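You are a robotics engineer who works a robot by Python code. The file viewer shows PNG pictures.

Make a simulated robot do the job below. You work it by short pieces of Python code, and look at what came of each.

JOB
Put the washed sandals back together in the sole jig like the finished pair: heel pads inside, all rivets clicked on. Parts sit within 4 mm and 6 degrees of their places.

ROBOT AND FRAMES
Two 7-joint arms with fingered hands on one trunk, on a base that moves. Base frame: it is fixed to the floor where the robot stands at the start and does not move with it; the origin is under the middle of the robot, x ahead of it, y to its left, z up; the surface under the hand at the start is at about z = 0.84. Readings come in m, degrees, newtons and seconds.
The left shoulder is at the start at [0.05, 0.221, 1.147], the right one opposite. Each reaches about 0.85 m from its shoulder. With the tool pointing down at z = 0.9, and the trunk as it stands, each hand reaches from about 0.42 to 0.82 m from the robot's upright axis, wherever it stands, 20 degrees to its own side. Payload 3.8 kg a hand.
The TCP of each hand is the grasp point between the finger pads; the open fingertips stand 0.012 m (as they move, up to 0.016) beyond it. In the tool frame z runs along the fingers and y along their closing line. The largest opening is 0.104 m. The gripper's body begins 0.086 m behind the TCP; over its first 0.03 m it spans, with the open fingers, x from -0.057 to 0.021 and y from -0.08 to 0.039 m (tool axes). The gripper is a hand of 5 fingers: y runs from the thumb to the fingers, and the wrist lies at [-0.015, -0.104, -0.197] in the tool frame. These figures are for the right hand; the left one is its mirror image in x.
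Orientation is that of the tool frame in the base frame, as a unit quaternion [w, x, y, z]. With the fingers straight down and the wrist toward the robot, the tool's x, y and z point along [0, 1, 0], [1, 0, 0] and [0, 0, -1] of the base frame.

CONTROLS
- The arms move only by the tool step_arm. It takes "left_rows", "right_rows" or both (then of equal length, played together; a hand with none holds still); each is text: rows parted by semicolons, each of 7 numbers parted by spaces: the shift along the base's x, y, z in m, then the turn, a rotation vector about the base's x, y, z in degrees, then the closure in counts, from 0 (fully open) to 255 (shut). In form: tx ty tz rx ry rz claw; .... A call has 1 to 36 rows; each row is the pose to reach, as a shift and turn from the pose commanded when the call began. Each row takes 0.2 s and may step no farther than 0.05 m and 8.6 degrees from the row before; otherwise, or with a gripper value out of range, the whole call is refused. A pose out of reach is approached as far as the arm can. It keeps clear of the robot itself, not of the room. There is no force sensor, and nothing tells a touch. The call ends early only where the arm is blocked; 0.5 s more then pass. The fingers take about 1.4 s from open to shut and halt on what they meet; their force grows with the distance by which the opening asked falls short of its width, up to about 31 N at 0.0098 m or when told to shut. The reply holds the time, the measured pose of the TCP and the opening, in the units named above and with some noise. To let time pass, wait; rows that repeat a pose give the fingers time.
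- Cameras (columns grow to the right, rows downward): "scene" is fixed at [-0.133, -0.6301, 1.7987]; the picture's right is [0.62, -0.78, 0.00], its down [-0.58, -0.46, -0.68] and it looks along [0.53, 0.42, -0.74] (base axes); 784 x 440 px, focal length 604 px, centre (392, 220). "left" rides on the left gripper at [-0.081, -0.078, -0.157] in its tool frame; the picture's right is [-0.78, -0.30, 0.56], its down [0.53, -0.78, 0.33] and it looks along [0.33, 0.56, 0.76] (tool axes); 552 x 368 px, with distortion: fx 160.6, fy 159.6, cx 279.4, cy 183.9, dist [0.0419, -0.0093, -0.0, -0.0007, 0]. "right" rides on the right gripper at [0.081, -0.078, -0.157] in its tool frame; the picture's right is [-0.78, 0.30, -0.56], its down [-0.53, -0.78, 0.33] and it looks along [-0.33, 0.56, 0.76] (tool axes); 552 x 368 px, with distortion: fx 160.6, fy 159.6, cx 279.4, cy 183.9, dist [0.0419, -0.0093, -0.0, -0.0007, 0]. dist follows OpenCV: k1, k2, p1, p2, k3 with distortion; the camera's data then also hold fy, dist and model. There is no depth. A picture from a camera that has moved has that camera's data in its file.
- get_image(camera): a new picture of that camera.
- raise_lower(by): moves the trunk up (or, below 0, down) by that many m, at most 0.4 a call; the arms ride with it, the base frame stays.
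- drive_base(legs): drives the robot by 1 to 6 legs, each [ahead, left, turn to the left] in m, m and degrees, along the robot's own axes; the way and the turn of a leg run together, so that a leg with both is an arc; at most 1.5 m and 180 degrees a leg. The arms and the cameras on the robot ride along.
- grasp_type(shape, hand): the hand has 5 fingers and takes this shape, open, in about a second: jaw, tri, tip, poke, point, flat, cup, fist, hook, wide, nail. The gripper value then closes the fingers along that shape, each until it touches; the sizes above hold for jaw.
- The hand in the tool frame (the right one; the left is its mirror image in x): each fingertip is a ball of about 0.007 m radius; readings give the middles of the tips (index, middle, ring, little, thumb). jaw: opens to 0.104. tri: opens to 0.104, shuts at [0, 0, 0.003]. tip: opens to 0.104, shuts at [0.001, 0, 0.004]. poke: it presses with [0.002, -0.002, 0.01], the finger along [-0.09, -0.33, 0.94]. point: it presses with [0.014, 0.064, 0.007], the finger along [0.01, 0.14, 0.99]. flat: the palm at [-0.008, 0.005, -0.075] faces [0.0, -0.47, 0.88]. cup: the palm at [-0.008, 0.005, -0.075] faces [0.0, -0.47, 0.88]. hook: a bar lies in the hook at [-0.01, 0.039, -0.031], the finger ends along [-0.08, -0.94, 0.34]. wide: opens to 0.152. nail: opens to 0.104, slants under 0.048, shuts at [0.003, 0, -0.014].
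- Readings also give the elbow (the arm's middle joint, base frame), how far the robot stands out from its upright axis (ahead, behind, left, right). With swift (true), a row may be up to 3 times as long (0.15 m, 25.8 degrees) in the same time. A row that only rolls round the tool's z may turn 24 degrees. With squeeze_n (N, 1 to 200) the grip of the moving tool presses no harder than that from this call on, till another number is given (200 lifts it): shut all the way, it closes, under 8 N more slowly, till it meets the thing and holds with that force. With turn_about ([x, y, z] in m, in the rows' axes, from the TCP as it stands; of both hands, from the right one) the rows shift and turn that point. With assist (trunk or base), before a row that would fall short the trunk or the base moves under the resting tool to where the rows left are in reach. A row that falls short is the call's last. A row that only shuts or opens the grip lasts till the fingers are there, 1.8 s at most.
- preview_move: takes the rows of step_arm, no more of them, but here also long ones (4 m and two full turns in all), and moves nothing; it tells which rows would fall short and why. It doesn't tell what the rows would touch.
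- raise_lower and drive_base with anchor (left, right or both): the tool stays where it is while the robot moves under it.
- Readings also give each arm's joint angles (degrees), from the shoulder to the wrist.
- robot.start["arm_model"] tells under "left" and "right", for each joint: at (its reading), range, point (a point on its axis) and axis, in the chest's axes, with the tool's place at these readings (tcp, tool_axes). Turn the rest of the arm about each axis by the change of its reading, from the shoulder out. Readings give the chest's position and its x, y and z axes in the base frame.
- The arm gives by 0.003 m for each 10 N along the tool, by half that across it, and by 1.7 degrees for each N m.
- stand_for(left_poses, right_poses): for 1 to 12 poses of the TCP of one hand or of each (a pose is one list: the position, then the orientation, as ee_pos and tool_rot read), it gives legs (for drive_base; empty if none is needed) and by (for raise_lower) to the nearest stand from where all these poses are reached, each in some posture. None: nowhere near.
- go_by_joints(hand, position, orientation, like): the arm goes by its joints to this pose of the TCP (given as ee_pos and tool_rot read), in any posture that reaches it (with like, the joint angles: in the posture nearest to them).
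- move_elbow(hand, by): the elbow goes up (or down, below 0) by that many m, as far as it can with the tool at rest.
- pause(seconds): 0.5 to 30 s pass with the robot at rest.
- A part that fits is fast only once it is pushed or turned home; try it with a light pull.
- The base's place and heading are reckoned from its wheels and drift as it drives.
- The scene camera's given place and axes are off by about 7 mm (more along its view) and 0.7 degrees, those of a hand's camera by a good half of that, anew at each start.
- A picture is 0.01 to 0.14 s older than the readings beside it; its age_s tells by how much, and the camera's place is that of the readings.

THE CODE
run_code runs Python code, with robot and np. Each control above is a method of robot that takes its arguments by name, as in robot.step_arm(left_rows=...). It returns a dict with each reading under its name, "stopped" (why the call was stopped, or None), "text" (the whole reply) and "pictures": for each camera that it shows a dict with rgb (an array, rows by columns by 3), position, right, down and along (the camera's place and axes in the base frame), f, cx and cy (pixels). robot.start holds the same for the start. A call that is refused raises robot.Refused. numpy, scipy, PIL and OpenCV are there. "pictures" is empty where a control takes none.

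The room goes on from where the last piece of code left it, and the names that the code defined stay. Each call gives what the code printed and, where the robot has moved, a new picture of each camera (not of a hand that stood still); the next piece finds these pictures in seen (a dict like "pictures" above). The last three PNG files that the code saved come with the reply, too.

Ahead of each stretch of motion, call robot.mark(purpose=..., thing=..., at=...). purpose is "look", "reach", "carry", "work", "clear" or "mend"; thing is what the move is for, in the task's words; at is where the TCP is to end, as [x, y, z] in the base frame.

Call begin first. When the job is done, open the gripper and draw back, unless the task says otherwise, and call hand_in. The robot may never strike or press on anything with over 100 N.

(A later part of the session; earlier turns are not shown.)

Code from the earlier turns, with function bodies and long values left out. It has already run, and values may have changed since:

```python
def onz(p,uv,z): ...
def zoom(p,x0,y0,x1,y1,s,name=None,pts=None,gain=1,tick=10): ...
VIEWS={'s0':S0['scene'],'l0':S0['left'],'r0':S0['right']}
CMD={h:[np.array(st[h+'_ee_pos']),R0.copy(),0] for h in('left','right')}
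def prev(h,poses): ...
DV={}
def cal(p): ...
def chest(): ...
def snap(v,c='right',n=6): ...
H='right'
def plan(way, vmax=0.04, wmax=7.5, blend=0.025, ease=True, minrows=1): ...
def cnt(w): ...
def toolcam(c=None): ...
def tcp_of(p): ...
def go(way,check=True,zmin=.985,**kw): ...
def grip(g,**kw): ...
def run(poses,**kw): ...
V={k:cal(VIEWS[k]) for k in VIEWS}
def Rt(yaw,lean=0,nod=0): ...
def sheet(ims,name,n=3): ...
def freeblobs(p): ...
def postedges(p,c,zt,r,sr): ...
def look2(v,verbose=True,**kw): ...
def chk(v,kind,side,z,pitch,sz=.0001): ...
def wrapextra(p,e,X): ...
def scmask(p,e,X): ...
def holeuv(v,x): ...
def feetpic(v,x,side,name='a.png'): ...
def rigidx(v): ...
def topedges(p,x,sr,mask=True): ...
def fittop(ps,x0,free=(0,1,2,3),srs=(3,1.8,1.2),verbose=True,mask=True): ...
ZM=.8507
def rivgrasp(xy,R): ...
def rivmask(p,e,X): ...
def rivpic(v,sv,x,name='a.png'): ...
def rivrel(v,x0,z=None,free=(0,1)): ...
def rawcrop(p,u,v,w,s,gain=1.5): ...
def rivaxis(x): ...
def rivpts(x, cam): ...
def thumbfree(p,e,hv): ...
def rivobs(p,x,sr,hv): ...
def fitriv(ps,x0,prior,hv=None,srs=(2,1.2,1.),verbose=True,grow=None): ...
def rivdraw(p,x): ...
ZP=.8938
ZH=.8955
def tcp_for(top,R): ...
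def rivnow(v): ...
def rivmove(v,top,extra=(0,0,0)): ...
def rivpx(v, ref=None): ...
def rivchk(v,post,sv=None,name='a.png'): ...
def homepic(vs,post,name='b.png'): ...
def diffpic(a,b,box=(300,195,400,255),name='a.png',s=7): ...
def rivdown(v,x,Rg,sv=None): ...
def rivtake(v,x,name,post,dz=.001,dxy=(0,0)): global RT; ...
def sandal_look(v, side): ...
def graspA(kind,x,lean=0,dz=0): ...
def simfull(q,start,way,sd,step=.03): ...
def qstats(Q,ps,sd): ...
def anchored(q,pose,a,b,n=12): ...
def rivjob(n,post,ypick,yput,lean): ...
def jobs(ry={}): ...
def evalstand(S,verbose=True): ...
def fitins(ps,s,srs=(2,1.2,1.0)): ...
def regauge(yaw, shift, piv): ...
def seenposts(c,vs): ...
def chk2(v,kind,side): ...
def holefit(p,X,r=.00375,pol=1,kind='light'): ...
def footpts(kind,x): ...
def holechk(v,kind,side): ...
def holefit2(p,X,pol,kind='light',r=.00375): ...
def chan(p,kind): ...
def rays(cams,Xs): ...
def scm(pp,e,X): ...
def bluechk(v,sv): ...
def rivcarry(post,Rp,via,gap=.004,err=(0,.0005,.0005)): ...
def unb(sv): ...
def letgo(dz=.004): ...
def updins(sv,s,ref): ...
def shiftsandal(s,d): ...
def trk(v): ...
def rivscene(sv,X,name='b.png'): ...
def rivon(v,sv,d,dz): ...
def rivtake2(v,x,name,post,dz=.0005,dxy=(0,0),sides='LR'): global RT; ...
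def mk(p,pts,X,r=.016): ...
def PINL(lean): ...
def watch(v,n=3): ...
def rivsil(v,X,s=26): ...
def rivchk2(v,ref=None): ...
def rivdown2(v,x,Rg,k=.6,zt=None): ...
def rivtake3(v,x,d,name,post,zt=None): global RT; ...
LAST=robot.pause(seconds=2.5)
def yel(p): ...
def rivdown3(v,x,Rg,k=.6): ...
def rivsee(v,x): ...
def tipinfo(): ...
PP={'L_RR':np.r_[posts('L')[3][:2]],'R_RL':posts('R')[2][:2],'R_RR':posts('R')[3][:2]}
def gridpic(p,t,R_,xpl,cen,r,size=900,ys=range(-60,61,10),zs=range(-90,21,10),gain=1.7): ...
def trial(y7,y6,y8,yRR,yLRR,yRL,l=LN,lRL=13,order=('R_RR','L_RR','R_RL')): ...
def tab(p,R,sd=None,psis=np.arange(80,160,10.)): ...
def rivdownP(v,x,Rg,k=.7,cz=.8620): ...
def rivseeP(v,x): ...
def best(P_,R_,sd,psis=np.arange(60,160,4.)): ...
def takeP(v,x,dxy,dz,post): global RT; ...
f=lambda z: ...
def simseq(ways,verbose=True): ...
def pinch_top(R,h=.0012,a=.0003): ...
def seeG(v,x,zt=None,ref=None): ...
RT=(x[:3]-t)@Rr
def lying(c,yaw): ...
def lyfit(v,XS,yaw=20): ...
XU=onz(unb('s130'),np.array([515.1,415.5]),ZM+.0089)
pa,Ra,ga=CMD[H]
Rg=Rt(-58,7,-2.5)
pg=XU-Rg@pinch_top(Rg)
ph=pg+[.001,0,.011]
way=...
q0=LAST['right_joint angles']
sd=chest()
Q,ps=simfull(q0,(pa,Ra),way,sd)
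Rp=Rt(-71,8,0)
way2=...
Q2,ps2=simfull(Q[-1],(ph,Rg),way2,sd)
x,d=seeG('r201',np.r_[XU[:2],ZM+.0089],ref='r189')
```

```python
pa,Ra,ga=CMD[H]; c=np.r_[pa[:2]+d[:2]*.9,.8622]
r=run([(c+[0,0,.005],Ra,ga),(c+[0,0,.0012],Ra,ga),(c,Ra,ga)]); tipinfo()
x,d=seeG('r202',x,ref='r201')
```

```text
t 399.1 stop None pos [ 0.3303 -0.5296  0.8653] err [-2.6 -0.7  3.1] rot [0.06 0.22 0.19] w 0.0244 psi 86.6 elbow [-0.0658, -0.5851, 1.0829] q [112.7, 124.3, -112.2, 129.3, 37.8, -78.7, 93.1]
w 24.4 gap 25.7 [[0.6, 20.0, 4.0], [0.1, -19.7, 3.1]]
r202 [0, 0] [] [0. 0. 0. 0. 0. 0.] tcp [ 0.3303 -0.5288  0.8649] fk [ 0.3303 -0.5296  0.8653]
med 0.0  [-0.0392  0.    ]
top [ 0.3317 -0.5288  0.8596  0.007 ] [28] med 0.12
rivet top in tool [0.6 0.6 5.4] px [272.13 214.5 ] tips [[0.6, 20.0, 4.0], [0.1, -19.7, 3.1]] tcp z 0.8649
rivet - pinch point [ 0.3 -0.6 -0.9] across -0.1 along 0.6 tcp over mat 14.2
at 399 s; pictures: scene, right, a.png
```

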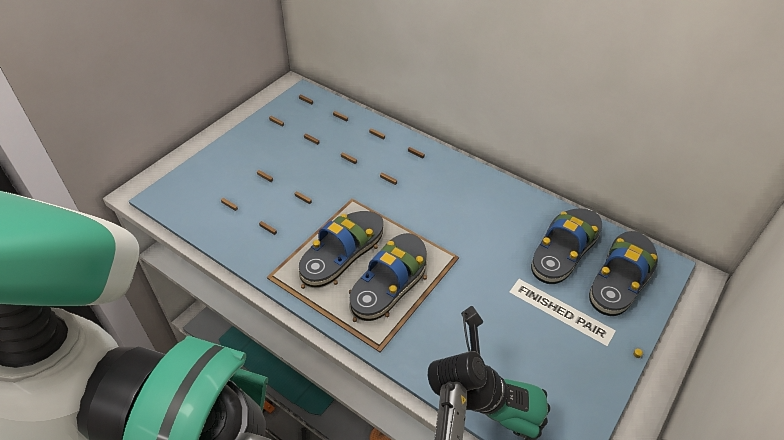

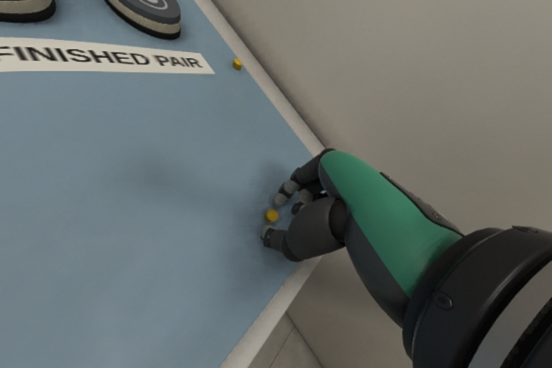

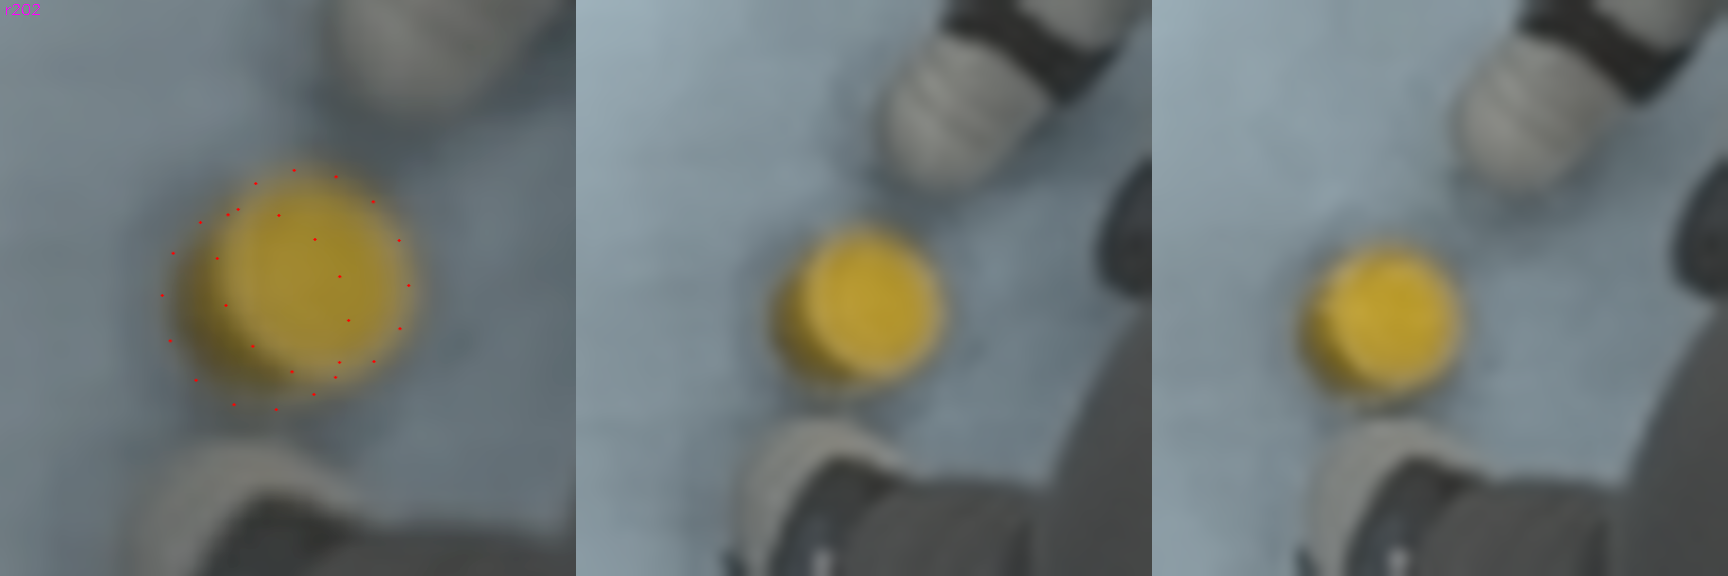

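```python
def takeG(v,x,dxy,dz):
    global RT
    pa,Ra,ga=CMD[H]
    if dz or np.any(dxy): run([(pa+[dxy[0],dxy[1],-dz],Ra,ga)]); tipinfo()
    r=grip(255,squeeze_n=5); tipinfo()
    snap(v,n=8); p=trk(v); x=rivrel(v,x); t,Rr=tcp_of(p); RT=(x[:3]-t)@Rr
    pa,Ra,_=CMD[H]; run([(pa+[0,0,.003],Ra,255),(pa+[0,0,.007],Ra,255)]); tipinfo()
    snap(v+'u',n=8); p=trk(v+'u'); t,Rr=tcp_of(p); X=t+Rr@RT; x1=rivrel(v+'u',X,X[2])
    print(rivpx(v),rivpx(v+'u'))
    sheet([rawcrop(V[k],272,214,20,12,1.4) for k in [v,v+'u','r178u','r115u']],'a.png',4); return x
x=takeG('r203',x,(.0001,-.0003),.0008)
```

```text
t 399.4 stop None pos [ 0.3303 -0.5295  0.8651] err [-2.7 -0.3  3.7] rot [0.2  0.14 0.19] w 0.0246 psi 86.6 elbow [-0.0658, -0.5851, 1.0829] q [112.7, 124.3, -112.3, 129.3, 37.8, -78.7, 93.2]
w 24.6 gap 25.7 [[0.6, 20.0, 4.0], [0.1, -19.7, 3.1]]
t 400.9 stop None pos [ 0.331  -0.5289  0.8652] err [-2.   0.3  3.8] rot [0.28 0.28 0.23] w 0.008 psi 86.6 elbow [-0.0658, -0.5851, 1.0829] q [112.7, 124.3, -112.3, 129.3, 37.8, -78.7, 93.3]
w 8.0 gap 10.9 [[0.9, 11.3, 3.3], [-1.0, -13.5, 2.4]]
r203 [0, 0] [] [0. 0. 0. 0. 0. 0.] tcp [ 0.33   -0.5294  0.8651] fk [ 0.331  -0.5289  0.8652]
med 0.0  [-0.0392  0.    ]
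top [ 0.3307 -0.5279  0.8596  0.007 ] [19] med 0.18
rivet top in tool [ 0.7 -1.1  5.6] px [271.51 215.78] tips [[0.9, 11.3, 3.3], [-1.0, -13.5, 2.4]] tcp z 0.8651
t 401.8 stop None pos [ 0.3314 -0.5307  0.8691] err [-1.6 -1.5  0.7] rot [0.05 0.21 0.33] w 0.008 psi 86.3 elbow [-0.064, -0.5823, 1.0829] q [112.6, 124.5, -111.4, 129.5, 38.3, -79.1, 92.7]
w 8.0 gap 10.3 [[1.6, 9.6, 4.1], [-0.6, -14.6, 3.3]]
r203u [0, 0] [] [0. 0. 0. 0. 0. 0.] tcp [ 0.3309 -0.5309  0.8684] fk [ 0.3314 -0.5307  0.8691]
med 0.0  [-0.0392  0.    ]
top [ 0.3314 -0.5291  0.8629  0.007 ] [18] med 0.14
rivet top in tool [ 0.7 -1.5  5.6] px [271.4  216.09] tips [[1.6, 9.6, 4.1], [-0.6, -14.6, 3.3]] tcp z 0.8684
[271.03 214.81  84.45] [270.74 215.27  88.71]
at 402 s; pictures: scene, right, a.png
```

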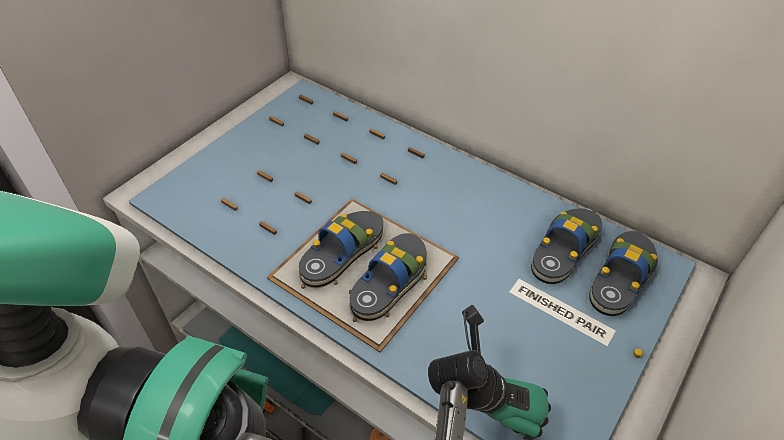

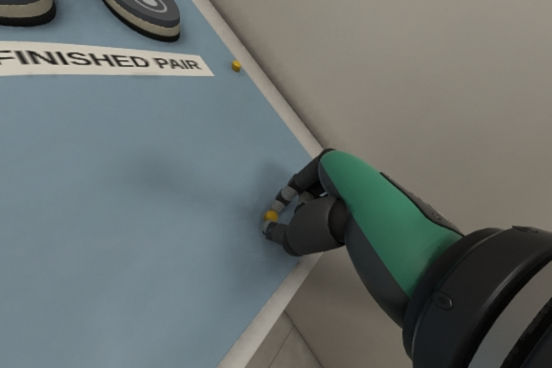

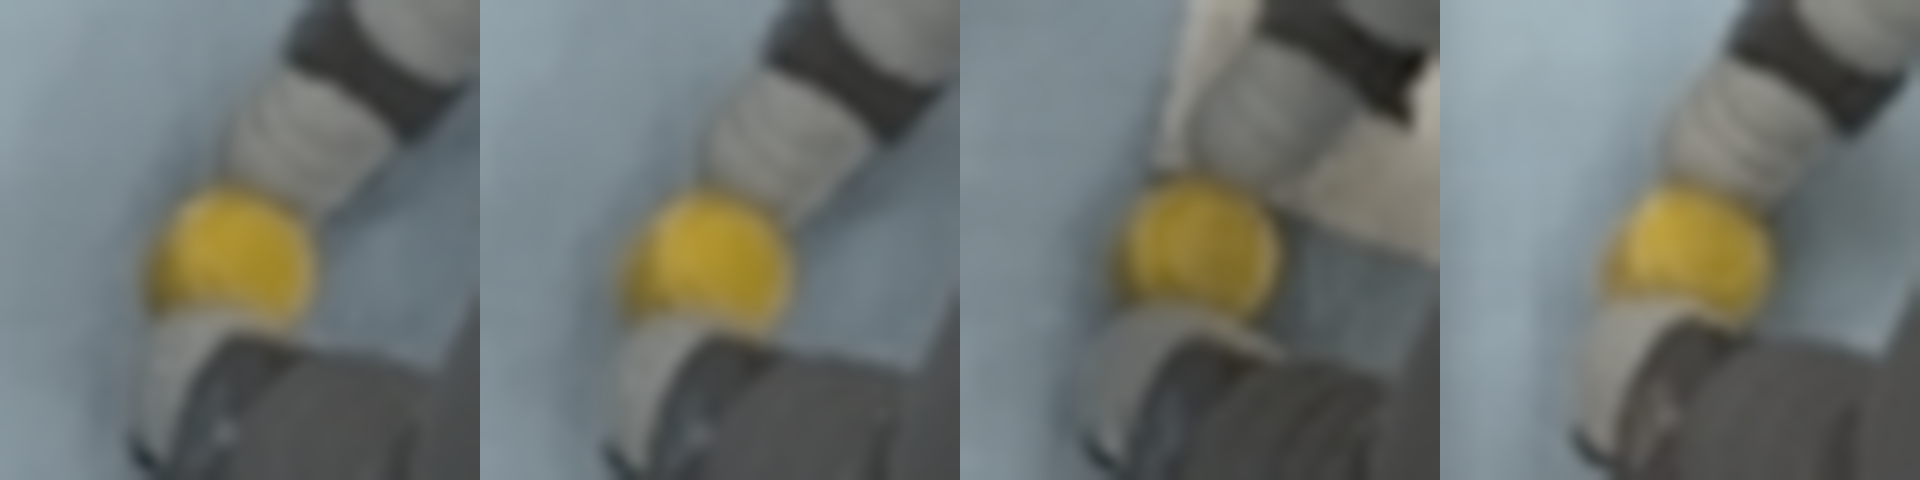

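```python
post=PP['L_RR']; RT=np.array([.0007,-.0015,.0056])
robot.mark(purpose='carry',thing='rivet',at=[.376,-.102,.9])
way=[(np.array([.335,-.50,.870]),Rt(-59,7,-2.5),255,.02),(np.array([.358,-.335,.871]),Rt(-67,7,-2.5),255,.03)]
r=go(way,check=False); tipinfo()
snap('r204',n=8); p=trk('r204'); t,Rr=tcp_of(p); X=t+Rr@RT; x1=rivrel('r204',X,X[2]); print(rivpx('r203u'),rivpx('r204'))
sheet([rawcrop(V[k],272,214,20,12,1.4) for k in ['r203u','r204']],'a.png',2)
```

```text
t 404.0 stop None pos [ 0.3567 -0.3359  0.8705] err [-1.3 -0.9 -0.5] rot [ 0.04 -0.09 -0.04] w 0.0065 psi 96.8 elbow [0.137, -0.5393, 1.1345] q [114.4, 81.7, -119.1, 130.2, 51.2, -103.1, 138.6]
w 6.5 gap 11.5 [[1.0, 11.5, 4.5], [0.3, -14.0, 3.4]]
r204 [0, 10] [] [-0.5  0.2 -1.7 -1.1  0.4  1. ] tcp [ 0.3564 -0.3334  0.8726] fk [ 0.3567 -0.3359  0.8705]
med 0.103  [-0.0392  0.    ]
top [ 0.3574 -0.3322  0.8671  0.007 ] [19] med 0.18
rivet top in tool [ 0.8 -0.9  5.6] px [271.46 215.64] tips [[1.0, 11.5, 4.5], [0.3, -14.0, 3.4]] tcp z 0.8726
[270.74 215.27  88.71] [270.66 214.71  84.45]
at 404 s; pictures: scene, right, a.png
```

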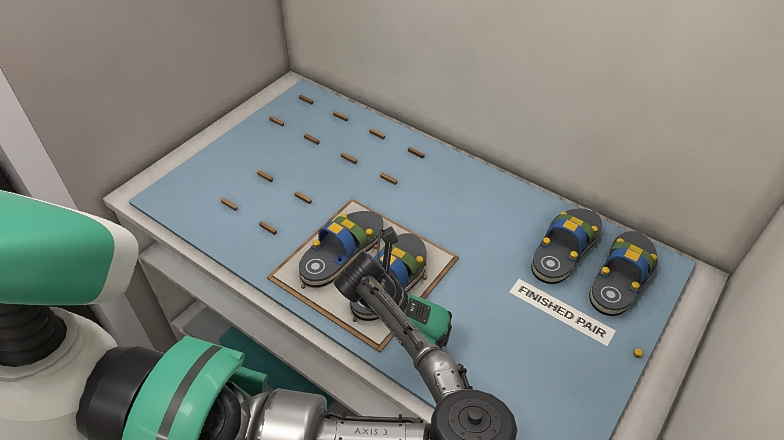

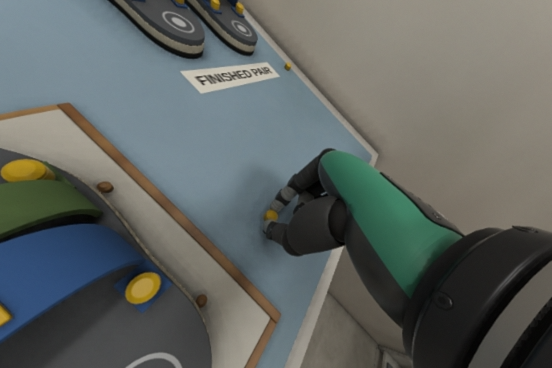

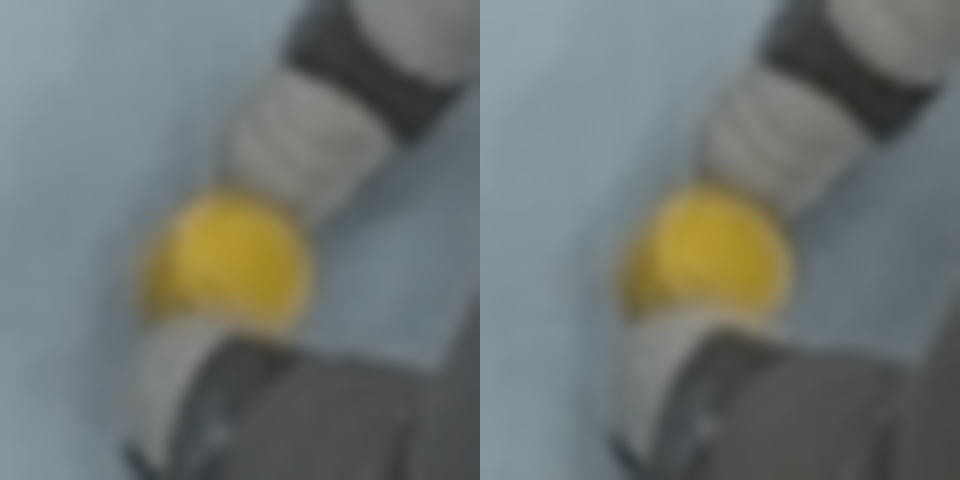

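```python
RT=np.array([.0008,-.0009,.0054]); Rp=Rt(-71,7.5,-2); pa,Ra,_=CMD[H]
pw=tcp_for([*post,ZP+.009+.004],Rp)-np.array([-.0016,.0014,.0006])
robot.mark(purpose='carry',thing='rivet',at=np.round(pw,3).tolist())
way=[(np.array([.361,-.305,.903]),Rt(-69,7.5,-2),255,.022),(np.array([.364,-.262,.915]),Rp,255,.028),(np.array([.365,-.19,.915]),Rp,255,.03),(np.array([.371,-.124,.914]),Rp,255,.028),(pw,Rp,255,.012)]
Q,ps=simfull(LAST['right_joint angles'],(pa,Ra),way,chest()); print(qstats(Q,ps,chest()))
r=go(way,check=False); tipinfo()
X=rivchk2('r205','r204'); snap('s131','scene'); V['s131']=cal(VIEWS['s131']); print((DV['r205']*1e3).round(1))
```

```text
{'m': np.float64(3.3327810276839784), 'j': np.int64(6), 'ez': np.float64(1.137944355055194), 'ew': np.float64(0.19412469235126584), 'ww': np.float64(0.45746312333206807), 'dmax': np.float64(0.4364366673333696), 'dmin': np.float64(0.32037866668133064), 'q': array([ 110.,   34., -107.,  102.,   76., -111.,  159.])}
t 406.8 stop None pos [ 0.3749 -0.1041  0.9124] err [-1.8  0.4  0.9] rot [0.1  0.18 0.5 ] w 0.0099 psi 110.5 elbow [0.2545, -0.3271, 1.1943] q [116.5, 31.8, -114.2, 102.9, 81.0, -106.6, 160.2]
w 9.9 gap 11.5 [[1.3, 11.5, 4.2], [0.3, -14.0, 3.4]]
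r205 rigid top - post [-0.3  0.2 11.8] px [270.35 214.64  88.25] w 0.0099 tips [[1.3, 11.5, 4.2], [0.3, -14.0, 3.4]] tcp [ 0.3748 -0.1029  0.9126]
[-1.1  0.7 -0.6  4.2 -0.3  7.5]
at 407 s; pictures: scene, right, a.png
```

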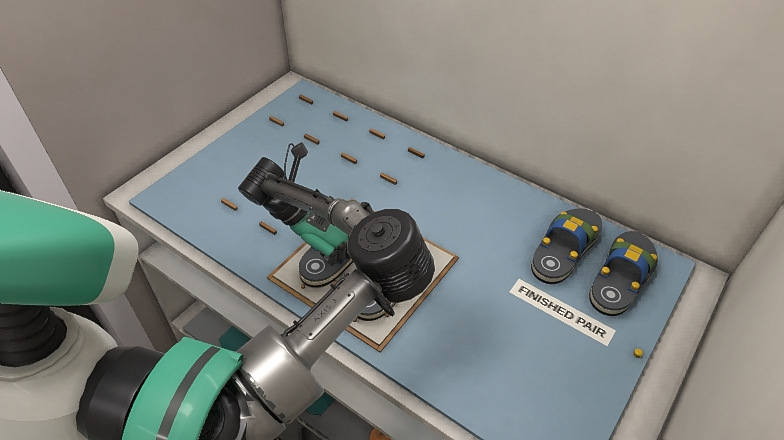

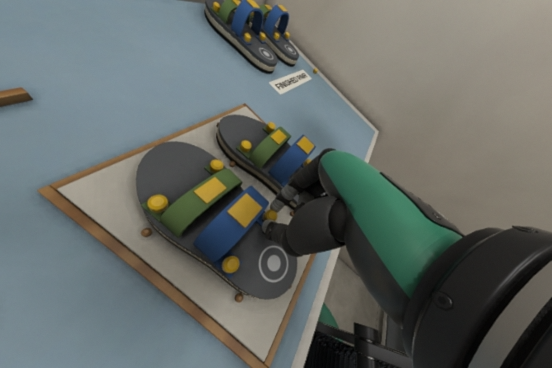

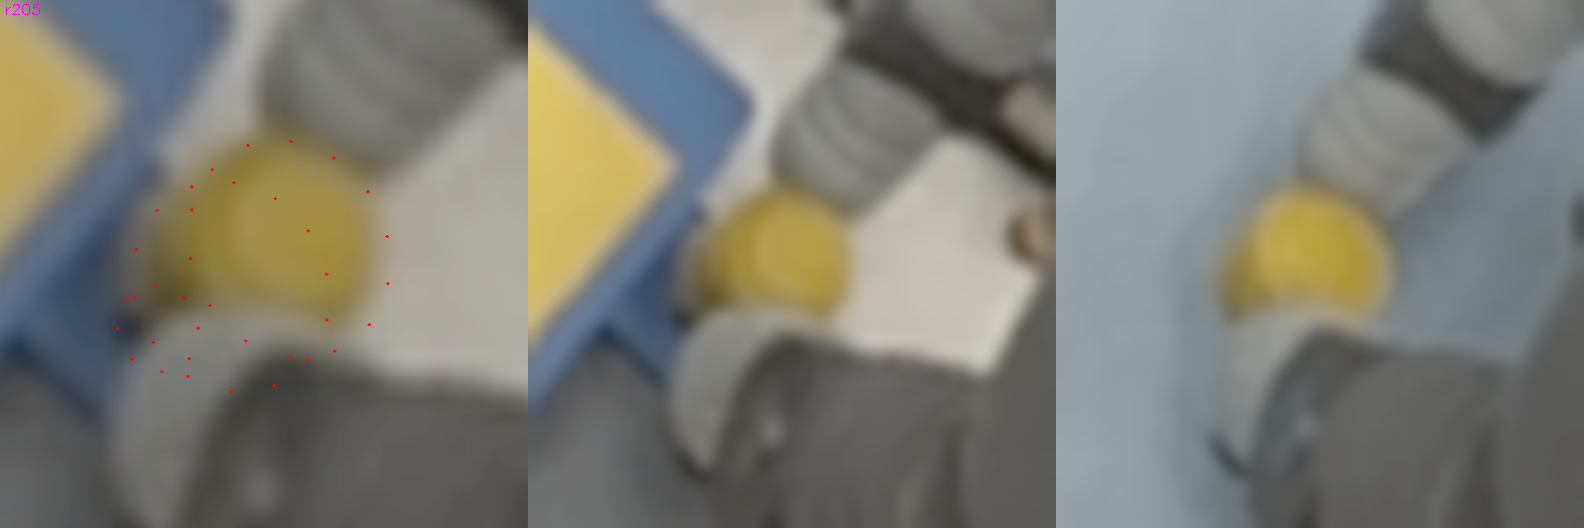

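```python
RT=np.array([.0014,-.0008,.0056]); X=rivnow('r205'); print(((X-np.r_[post,ZH])*1e3).round(1))
pa,Ra,_=CMD[H]; d=np.r_[(post-X[:2])*.5,0]
robot.mark(purpose='carry',thing='rivet',at=np.round(pa+d-[0,0,.007],3).tolist())
r=run([(pa+d-[0,0,.0035],Ra,255),(pa+d-[0,0,.007],Ra,255)]); tipinfo()
X=rivchk2('r206','r205'); snap('s132','scene'); V['s132']=cal(VIEWS['s132'])
```

```text
[ 0.3  0.3 11.7]
t 407.5 stop None pos [ 0.3737 -0.1053  0.906 ] err [-2.8 -0.7  1.5] rot [0.12 0.06 0.5 ] w 0.0099 psi 110.4 elbow [0.2562, -0.3281, 1.1911] q [115.8, 31.9, -114.5, 103.2, 80.4, -106.2, 160.8]
w 9.9 gap 11.5 [[1.3, 11.5, 4.2], [0.3, -14.0, 3.4]]
r206 rigid top - post [-0.8  0.1  4.8] px [269.93 214.14  94.78] w 0.0099 tips [[1.3, 11.5, 4.2], [0.3, -14.0, 3.4]] tcp [ 0.3737 -0.1031  0.9057]
at 408 s; pictures: scene, right, a.png
```

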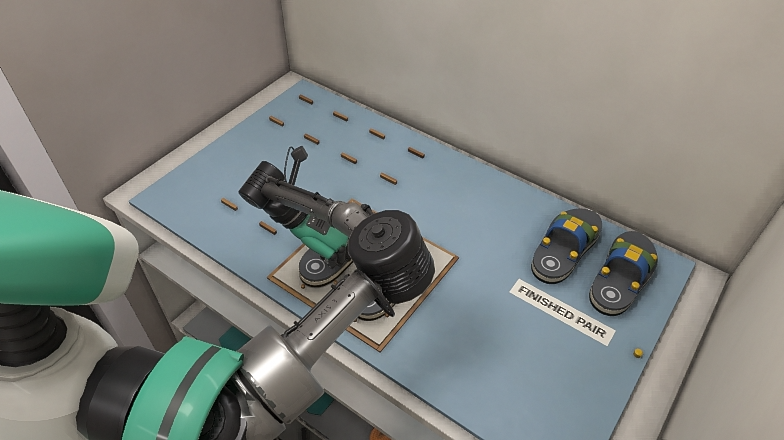

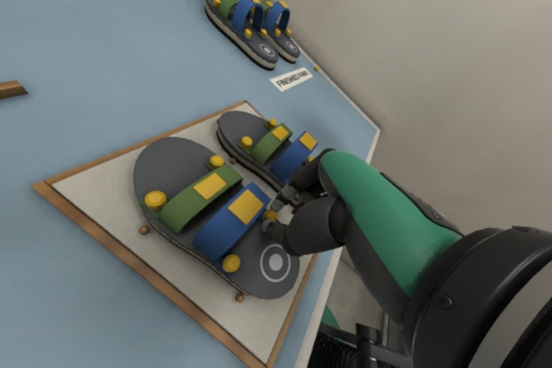

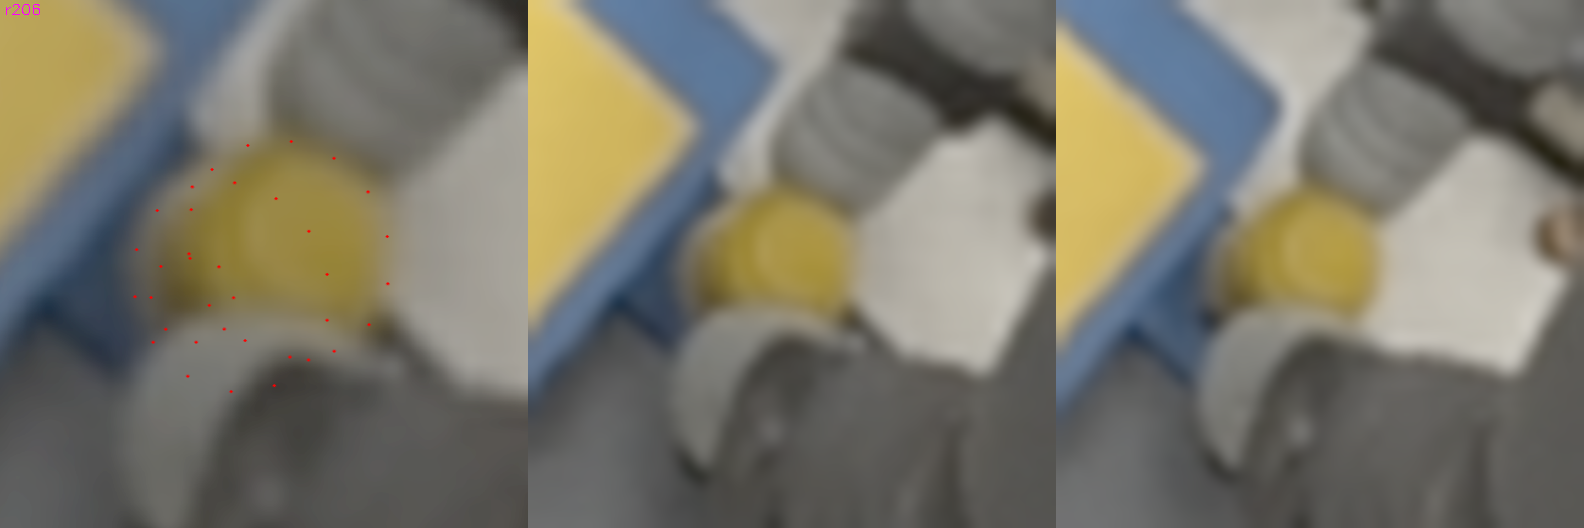

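```python
pa,Ra,_=CMD[H]; d=np.array([.0009,0,0])
robot.mark(purpose='work',thing='rivet',at=np.round(pa+d-[0,0,.01],3).tolist())
r=run([(pa+d-[0,0,.0015],Ra,255),(pa+d-[0,0,.004],Ra,255)]); tipinfo()
X=rivchk2('r207','r206'); snap('s133','scene'); V['s133']=cal(VIEWS['s133'])
```

```text
t 408.3 stop None pos [ 0.3754 -0.1053  0.9026] err [-2.  -0.7  2.1] rot [0.12 0.06 0.5 ] w 0.01 psi 110.4 elbow [0.2564, -0.3284, 1.1904] q [115.3, 31.9, -114.7, 102.9, 80.0, -105.8, 160.7]
w 10.0 gap 9.7 [[1.6, 9.7, 3.3], [0.3, -14.0, 3.4]]
r207 rigid top - post [ 0.3 -0.2  1.6] px [269.23 213.18 106.34] w 0.01 tips [[1.6, 9.7, 3.3], [0.3, -14.0, 3.4]] tcp [ 0.3747 -0.1033  0.9025]
at 408 s; pictures: scene, right, a.png
```

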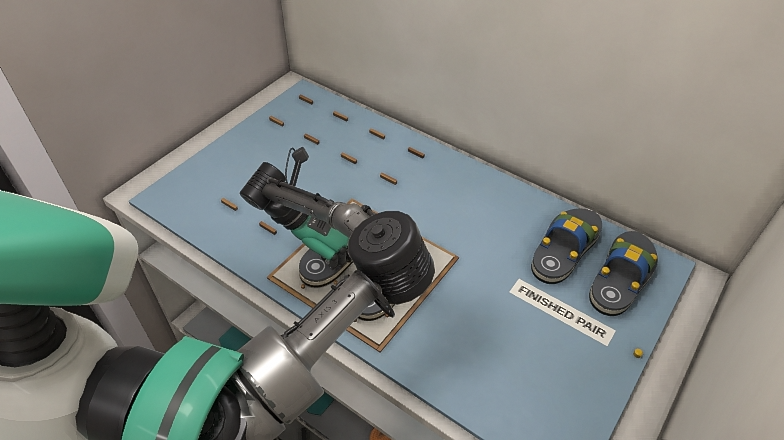

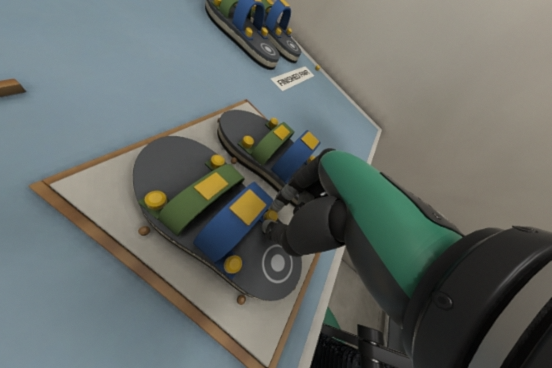

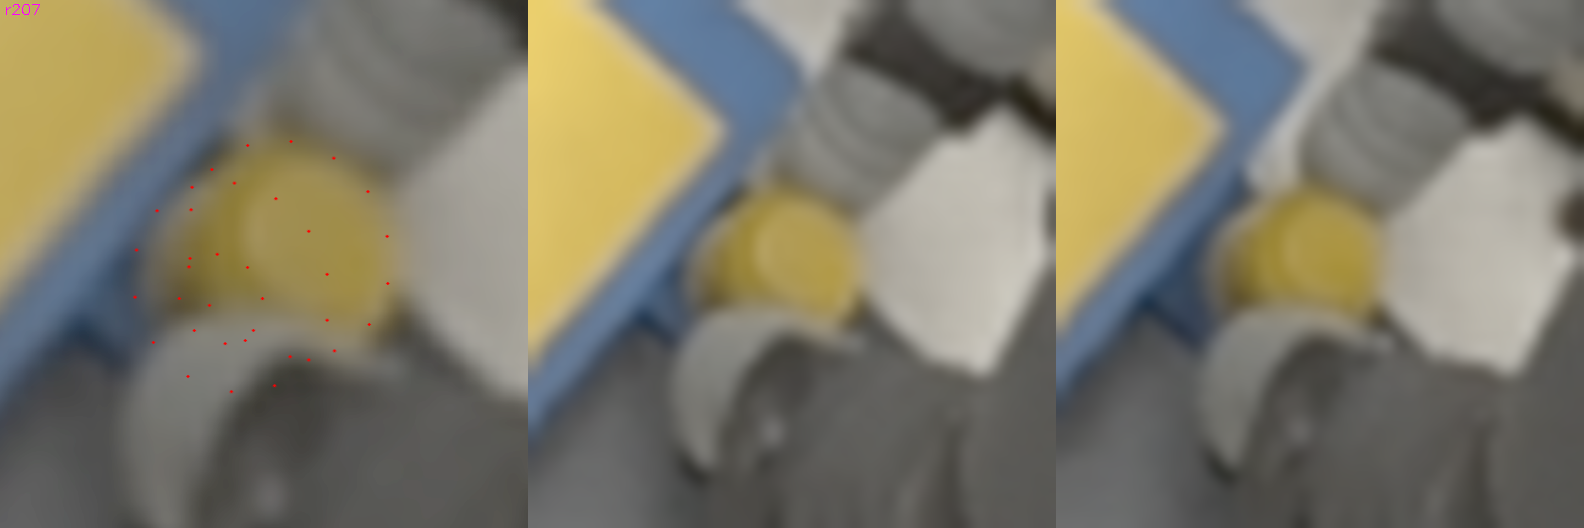

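```python
pa,Ra,_=CMD[H]; d=np.array([-.0003,0,0])
r=run([(pa+d-[0,0,.001],Ra,255),(pa+d-[0,0,.0035],Ra,255)],squeeze_n=12); tipinfo()
X=rivchk2('r208','r207'); snap('s134','scene'); V['s134']=cal(VIEWS['s134'])
Xh=np.r_[post,ZH]; sheet([rivsil('r207',Xh),rivsil('r208',Xh),rivsil('r172',np.r_[PP['R_RR'],ZH])],'b.png',3)
```

```text
t 409.1 stop None pos [ 0.3754 -0.1049  0.9014] err [-1.7 -0.3  4.4] rot [0.12 0.06 0.5 ] w 0.007 psi 110.3 elbow [0.253, -0.3231, 1.1891] q [115.1, 31.8, -114.7, 102.8, 79.8, -105.7, 160.7]
w 7.0 gap 9.0 [[1.6, 9.7, 3.3], [-1.3, -13.1, 3.0]]
r208 rigid top - post [ 0.2  0.4 -0.7] px [269.21 212.61 117.99] w 0.007 tips [[1.6, 9.7, 3.3], [-1.3, -13.1, 3.0]] tcp [ 0.3746 -0.1027  0.9002]
r207 model extents [261.7 209.9] [276.1 224.1] top [270.53 215.93]
r208 model extents [262.7 208.9] [277.3 223.2] top [271.65 214.92]
r172 model extents [264.5 208.6] [279.1 223. ] top [273.28 214.75]
at 409 s; pictures: scene, right, a.png, b.png
```

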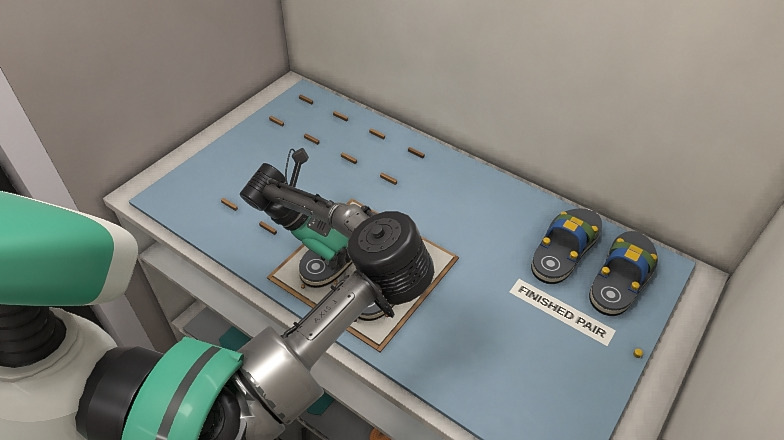

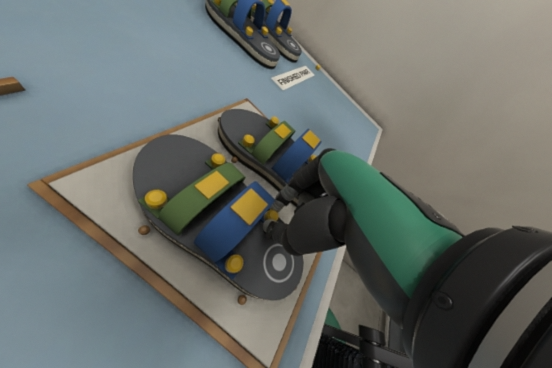

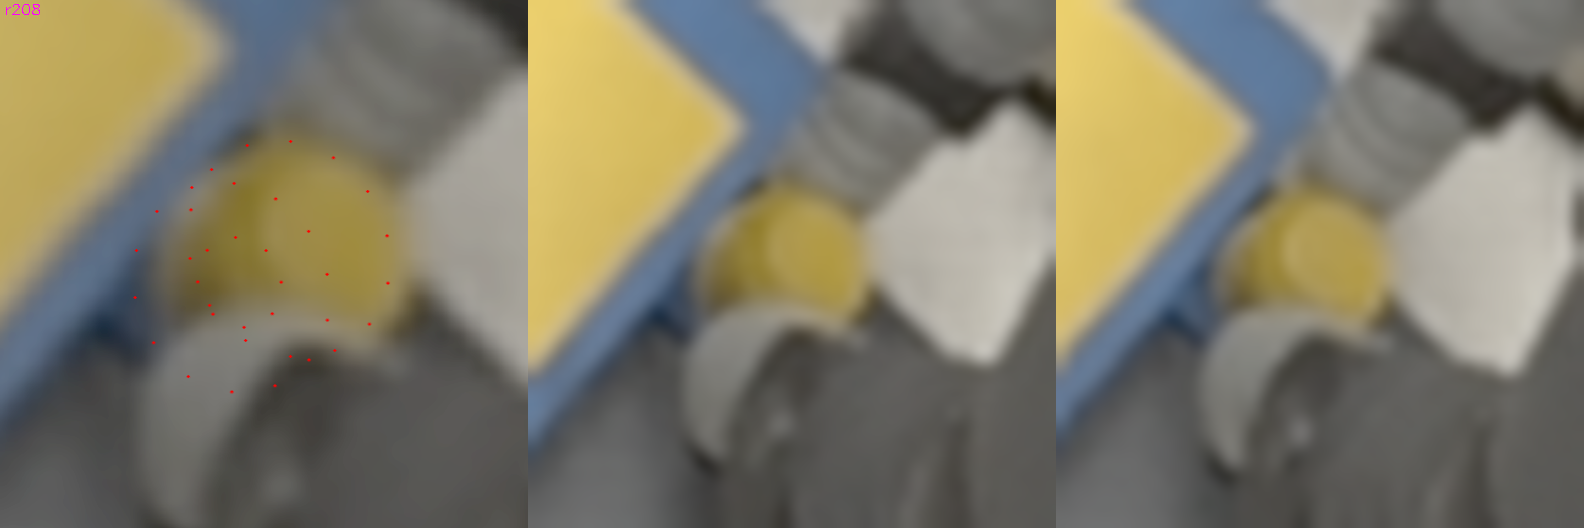

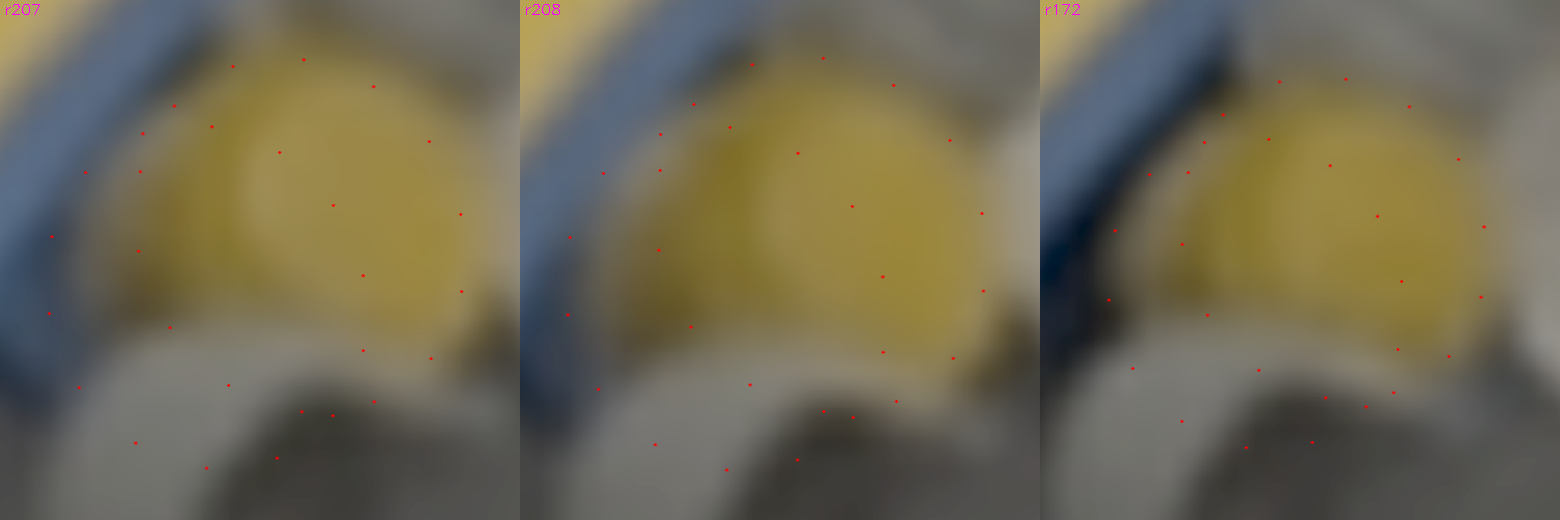

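```python
pa,Ra,_=CMD[H]
r=run([(pa-[0,0,.0013],Ra,255),(pa-[0,0,.0027],Ra,255)]); tipinfo()
X=rivchk2('r209','r208'); snap('s135','scene'); V['s135']=cal(VIEWS['s135'])
sheet([rivsil('r208',Xh),rivsil('r209',Xh)],'b.png',2)
```

```text
t 409.8 stop None pos [ 0.3752 -0.1062  0.9   ] err [-1.9 -1.6  5.7] rot [ 0.13 -0.05  0.5 ] w 0.0068 psi 110.3 elbow [0.253, -0.3231, 1.1891] q [115.0, 31.9, -114.7, 102.8, 79.6, -105.6, 160.8]
w 6.8 gap 9.1 [[1.3, 8.6, 4.1], [-1.1, -14.4, 4.0]]
r209 rigid top - post [ 0.2  0.  -1.2] px [269.15 212.75 118.36] w 0.0068 tips [[1.3, 8.6, 4.1], [-1.1, -14.4, 4.0]] tcp [ 0.3747 -0.1031  0.8997]
r208 model extents [262.7 208.9] [277.3 223.2] top [271.65 214.92]
r209 model extents [262.7 209.1] [277.3 223.4] top [271.66 215.11]
at 410 s; pictures: scene, a.png, b.png
```

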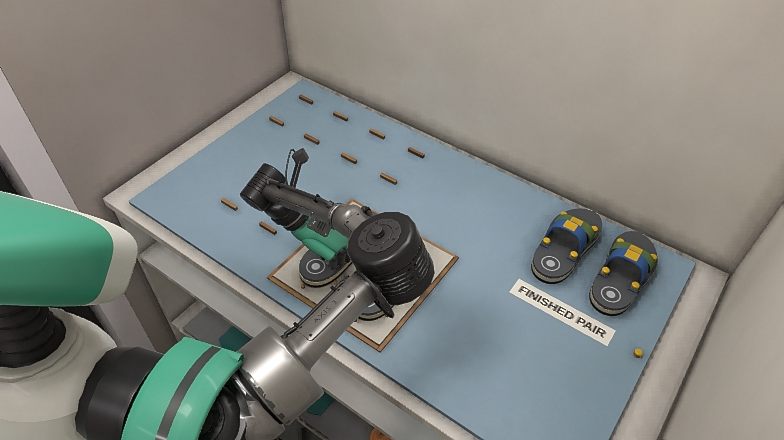

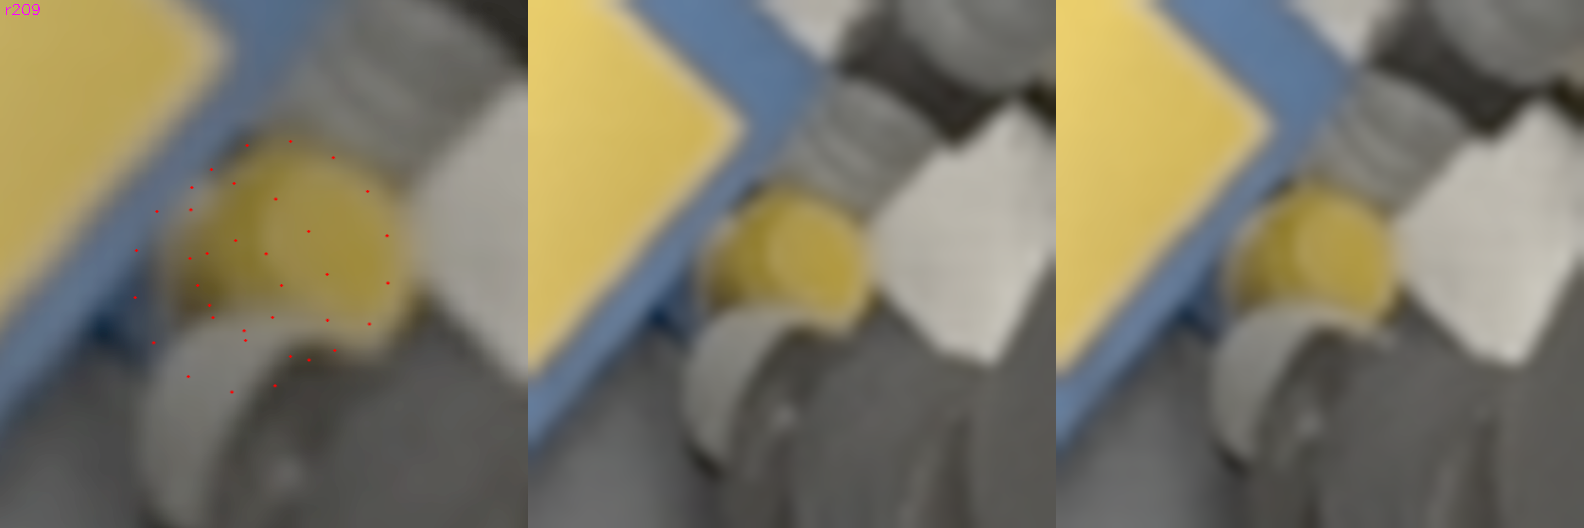

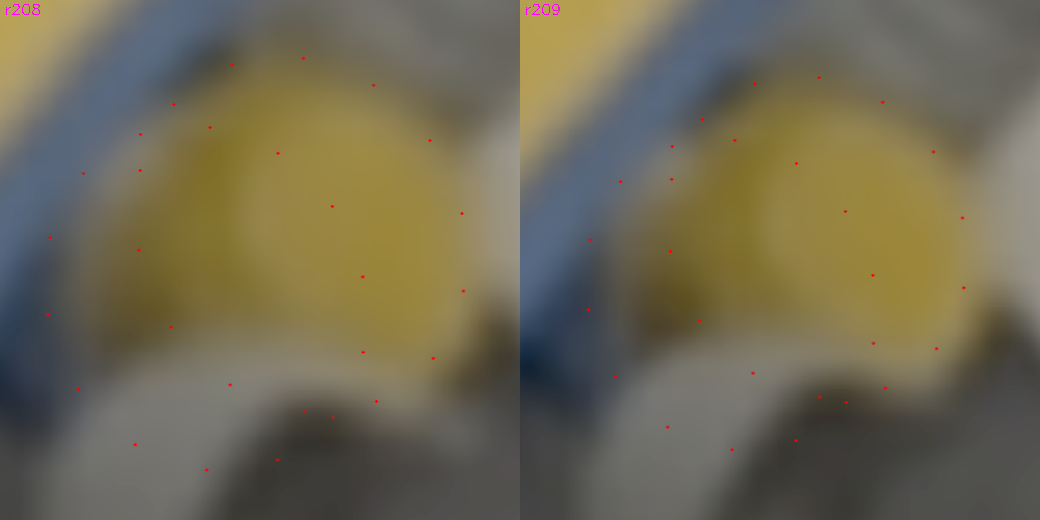

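```python
pa,Ra,_=CMD[H]
robot.mark(purpose='work',thing='rivet',at=np.round(pa+[0,0,.0105],3).tolist())
r=run([(pa+[0,0,.0055],Ra,255),(pa+[0,0,.0105],Ra,255)],squeeze_n=4); tipinfo()
X=rivchk2('r210','r209'); snap('s136','scene'); V['s136']=cal(VIEWS['s136'])
diffpic('s135','s136',(280,215,360,300),'c.png',7)
```

```text
t 410.6 stop None pos [ 0.3767 -0.1063  0.9058] err [-0.4 -1.7  1. ] rot [0.12 0.06 0.5 ] w 0.0064 psi 110.1 elbow [0.2564, -0.3281, 1.1934] q [115.5, 32.1, -114.3, 102.8, 80.0, -106.2, 160.2]
w 6.4 gap 10.4 [[0.9, 10.1, 4.4], [0.5, -14.3, 3.2]]
r210 rigid top - post [0.1 0.4 0.9] px [269.33 213.42  99.7 ] w 0.0064 tips [[0.9, 10.1, 4.4], [0.5, -14.3, 3.2]] tcp [ 0.3744 -0.1027  0.9017]
at 411 s; pictures: scene, right, a.png, c.png
```

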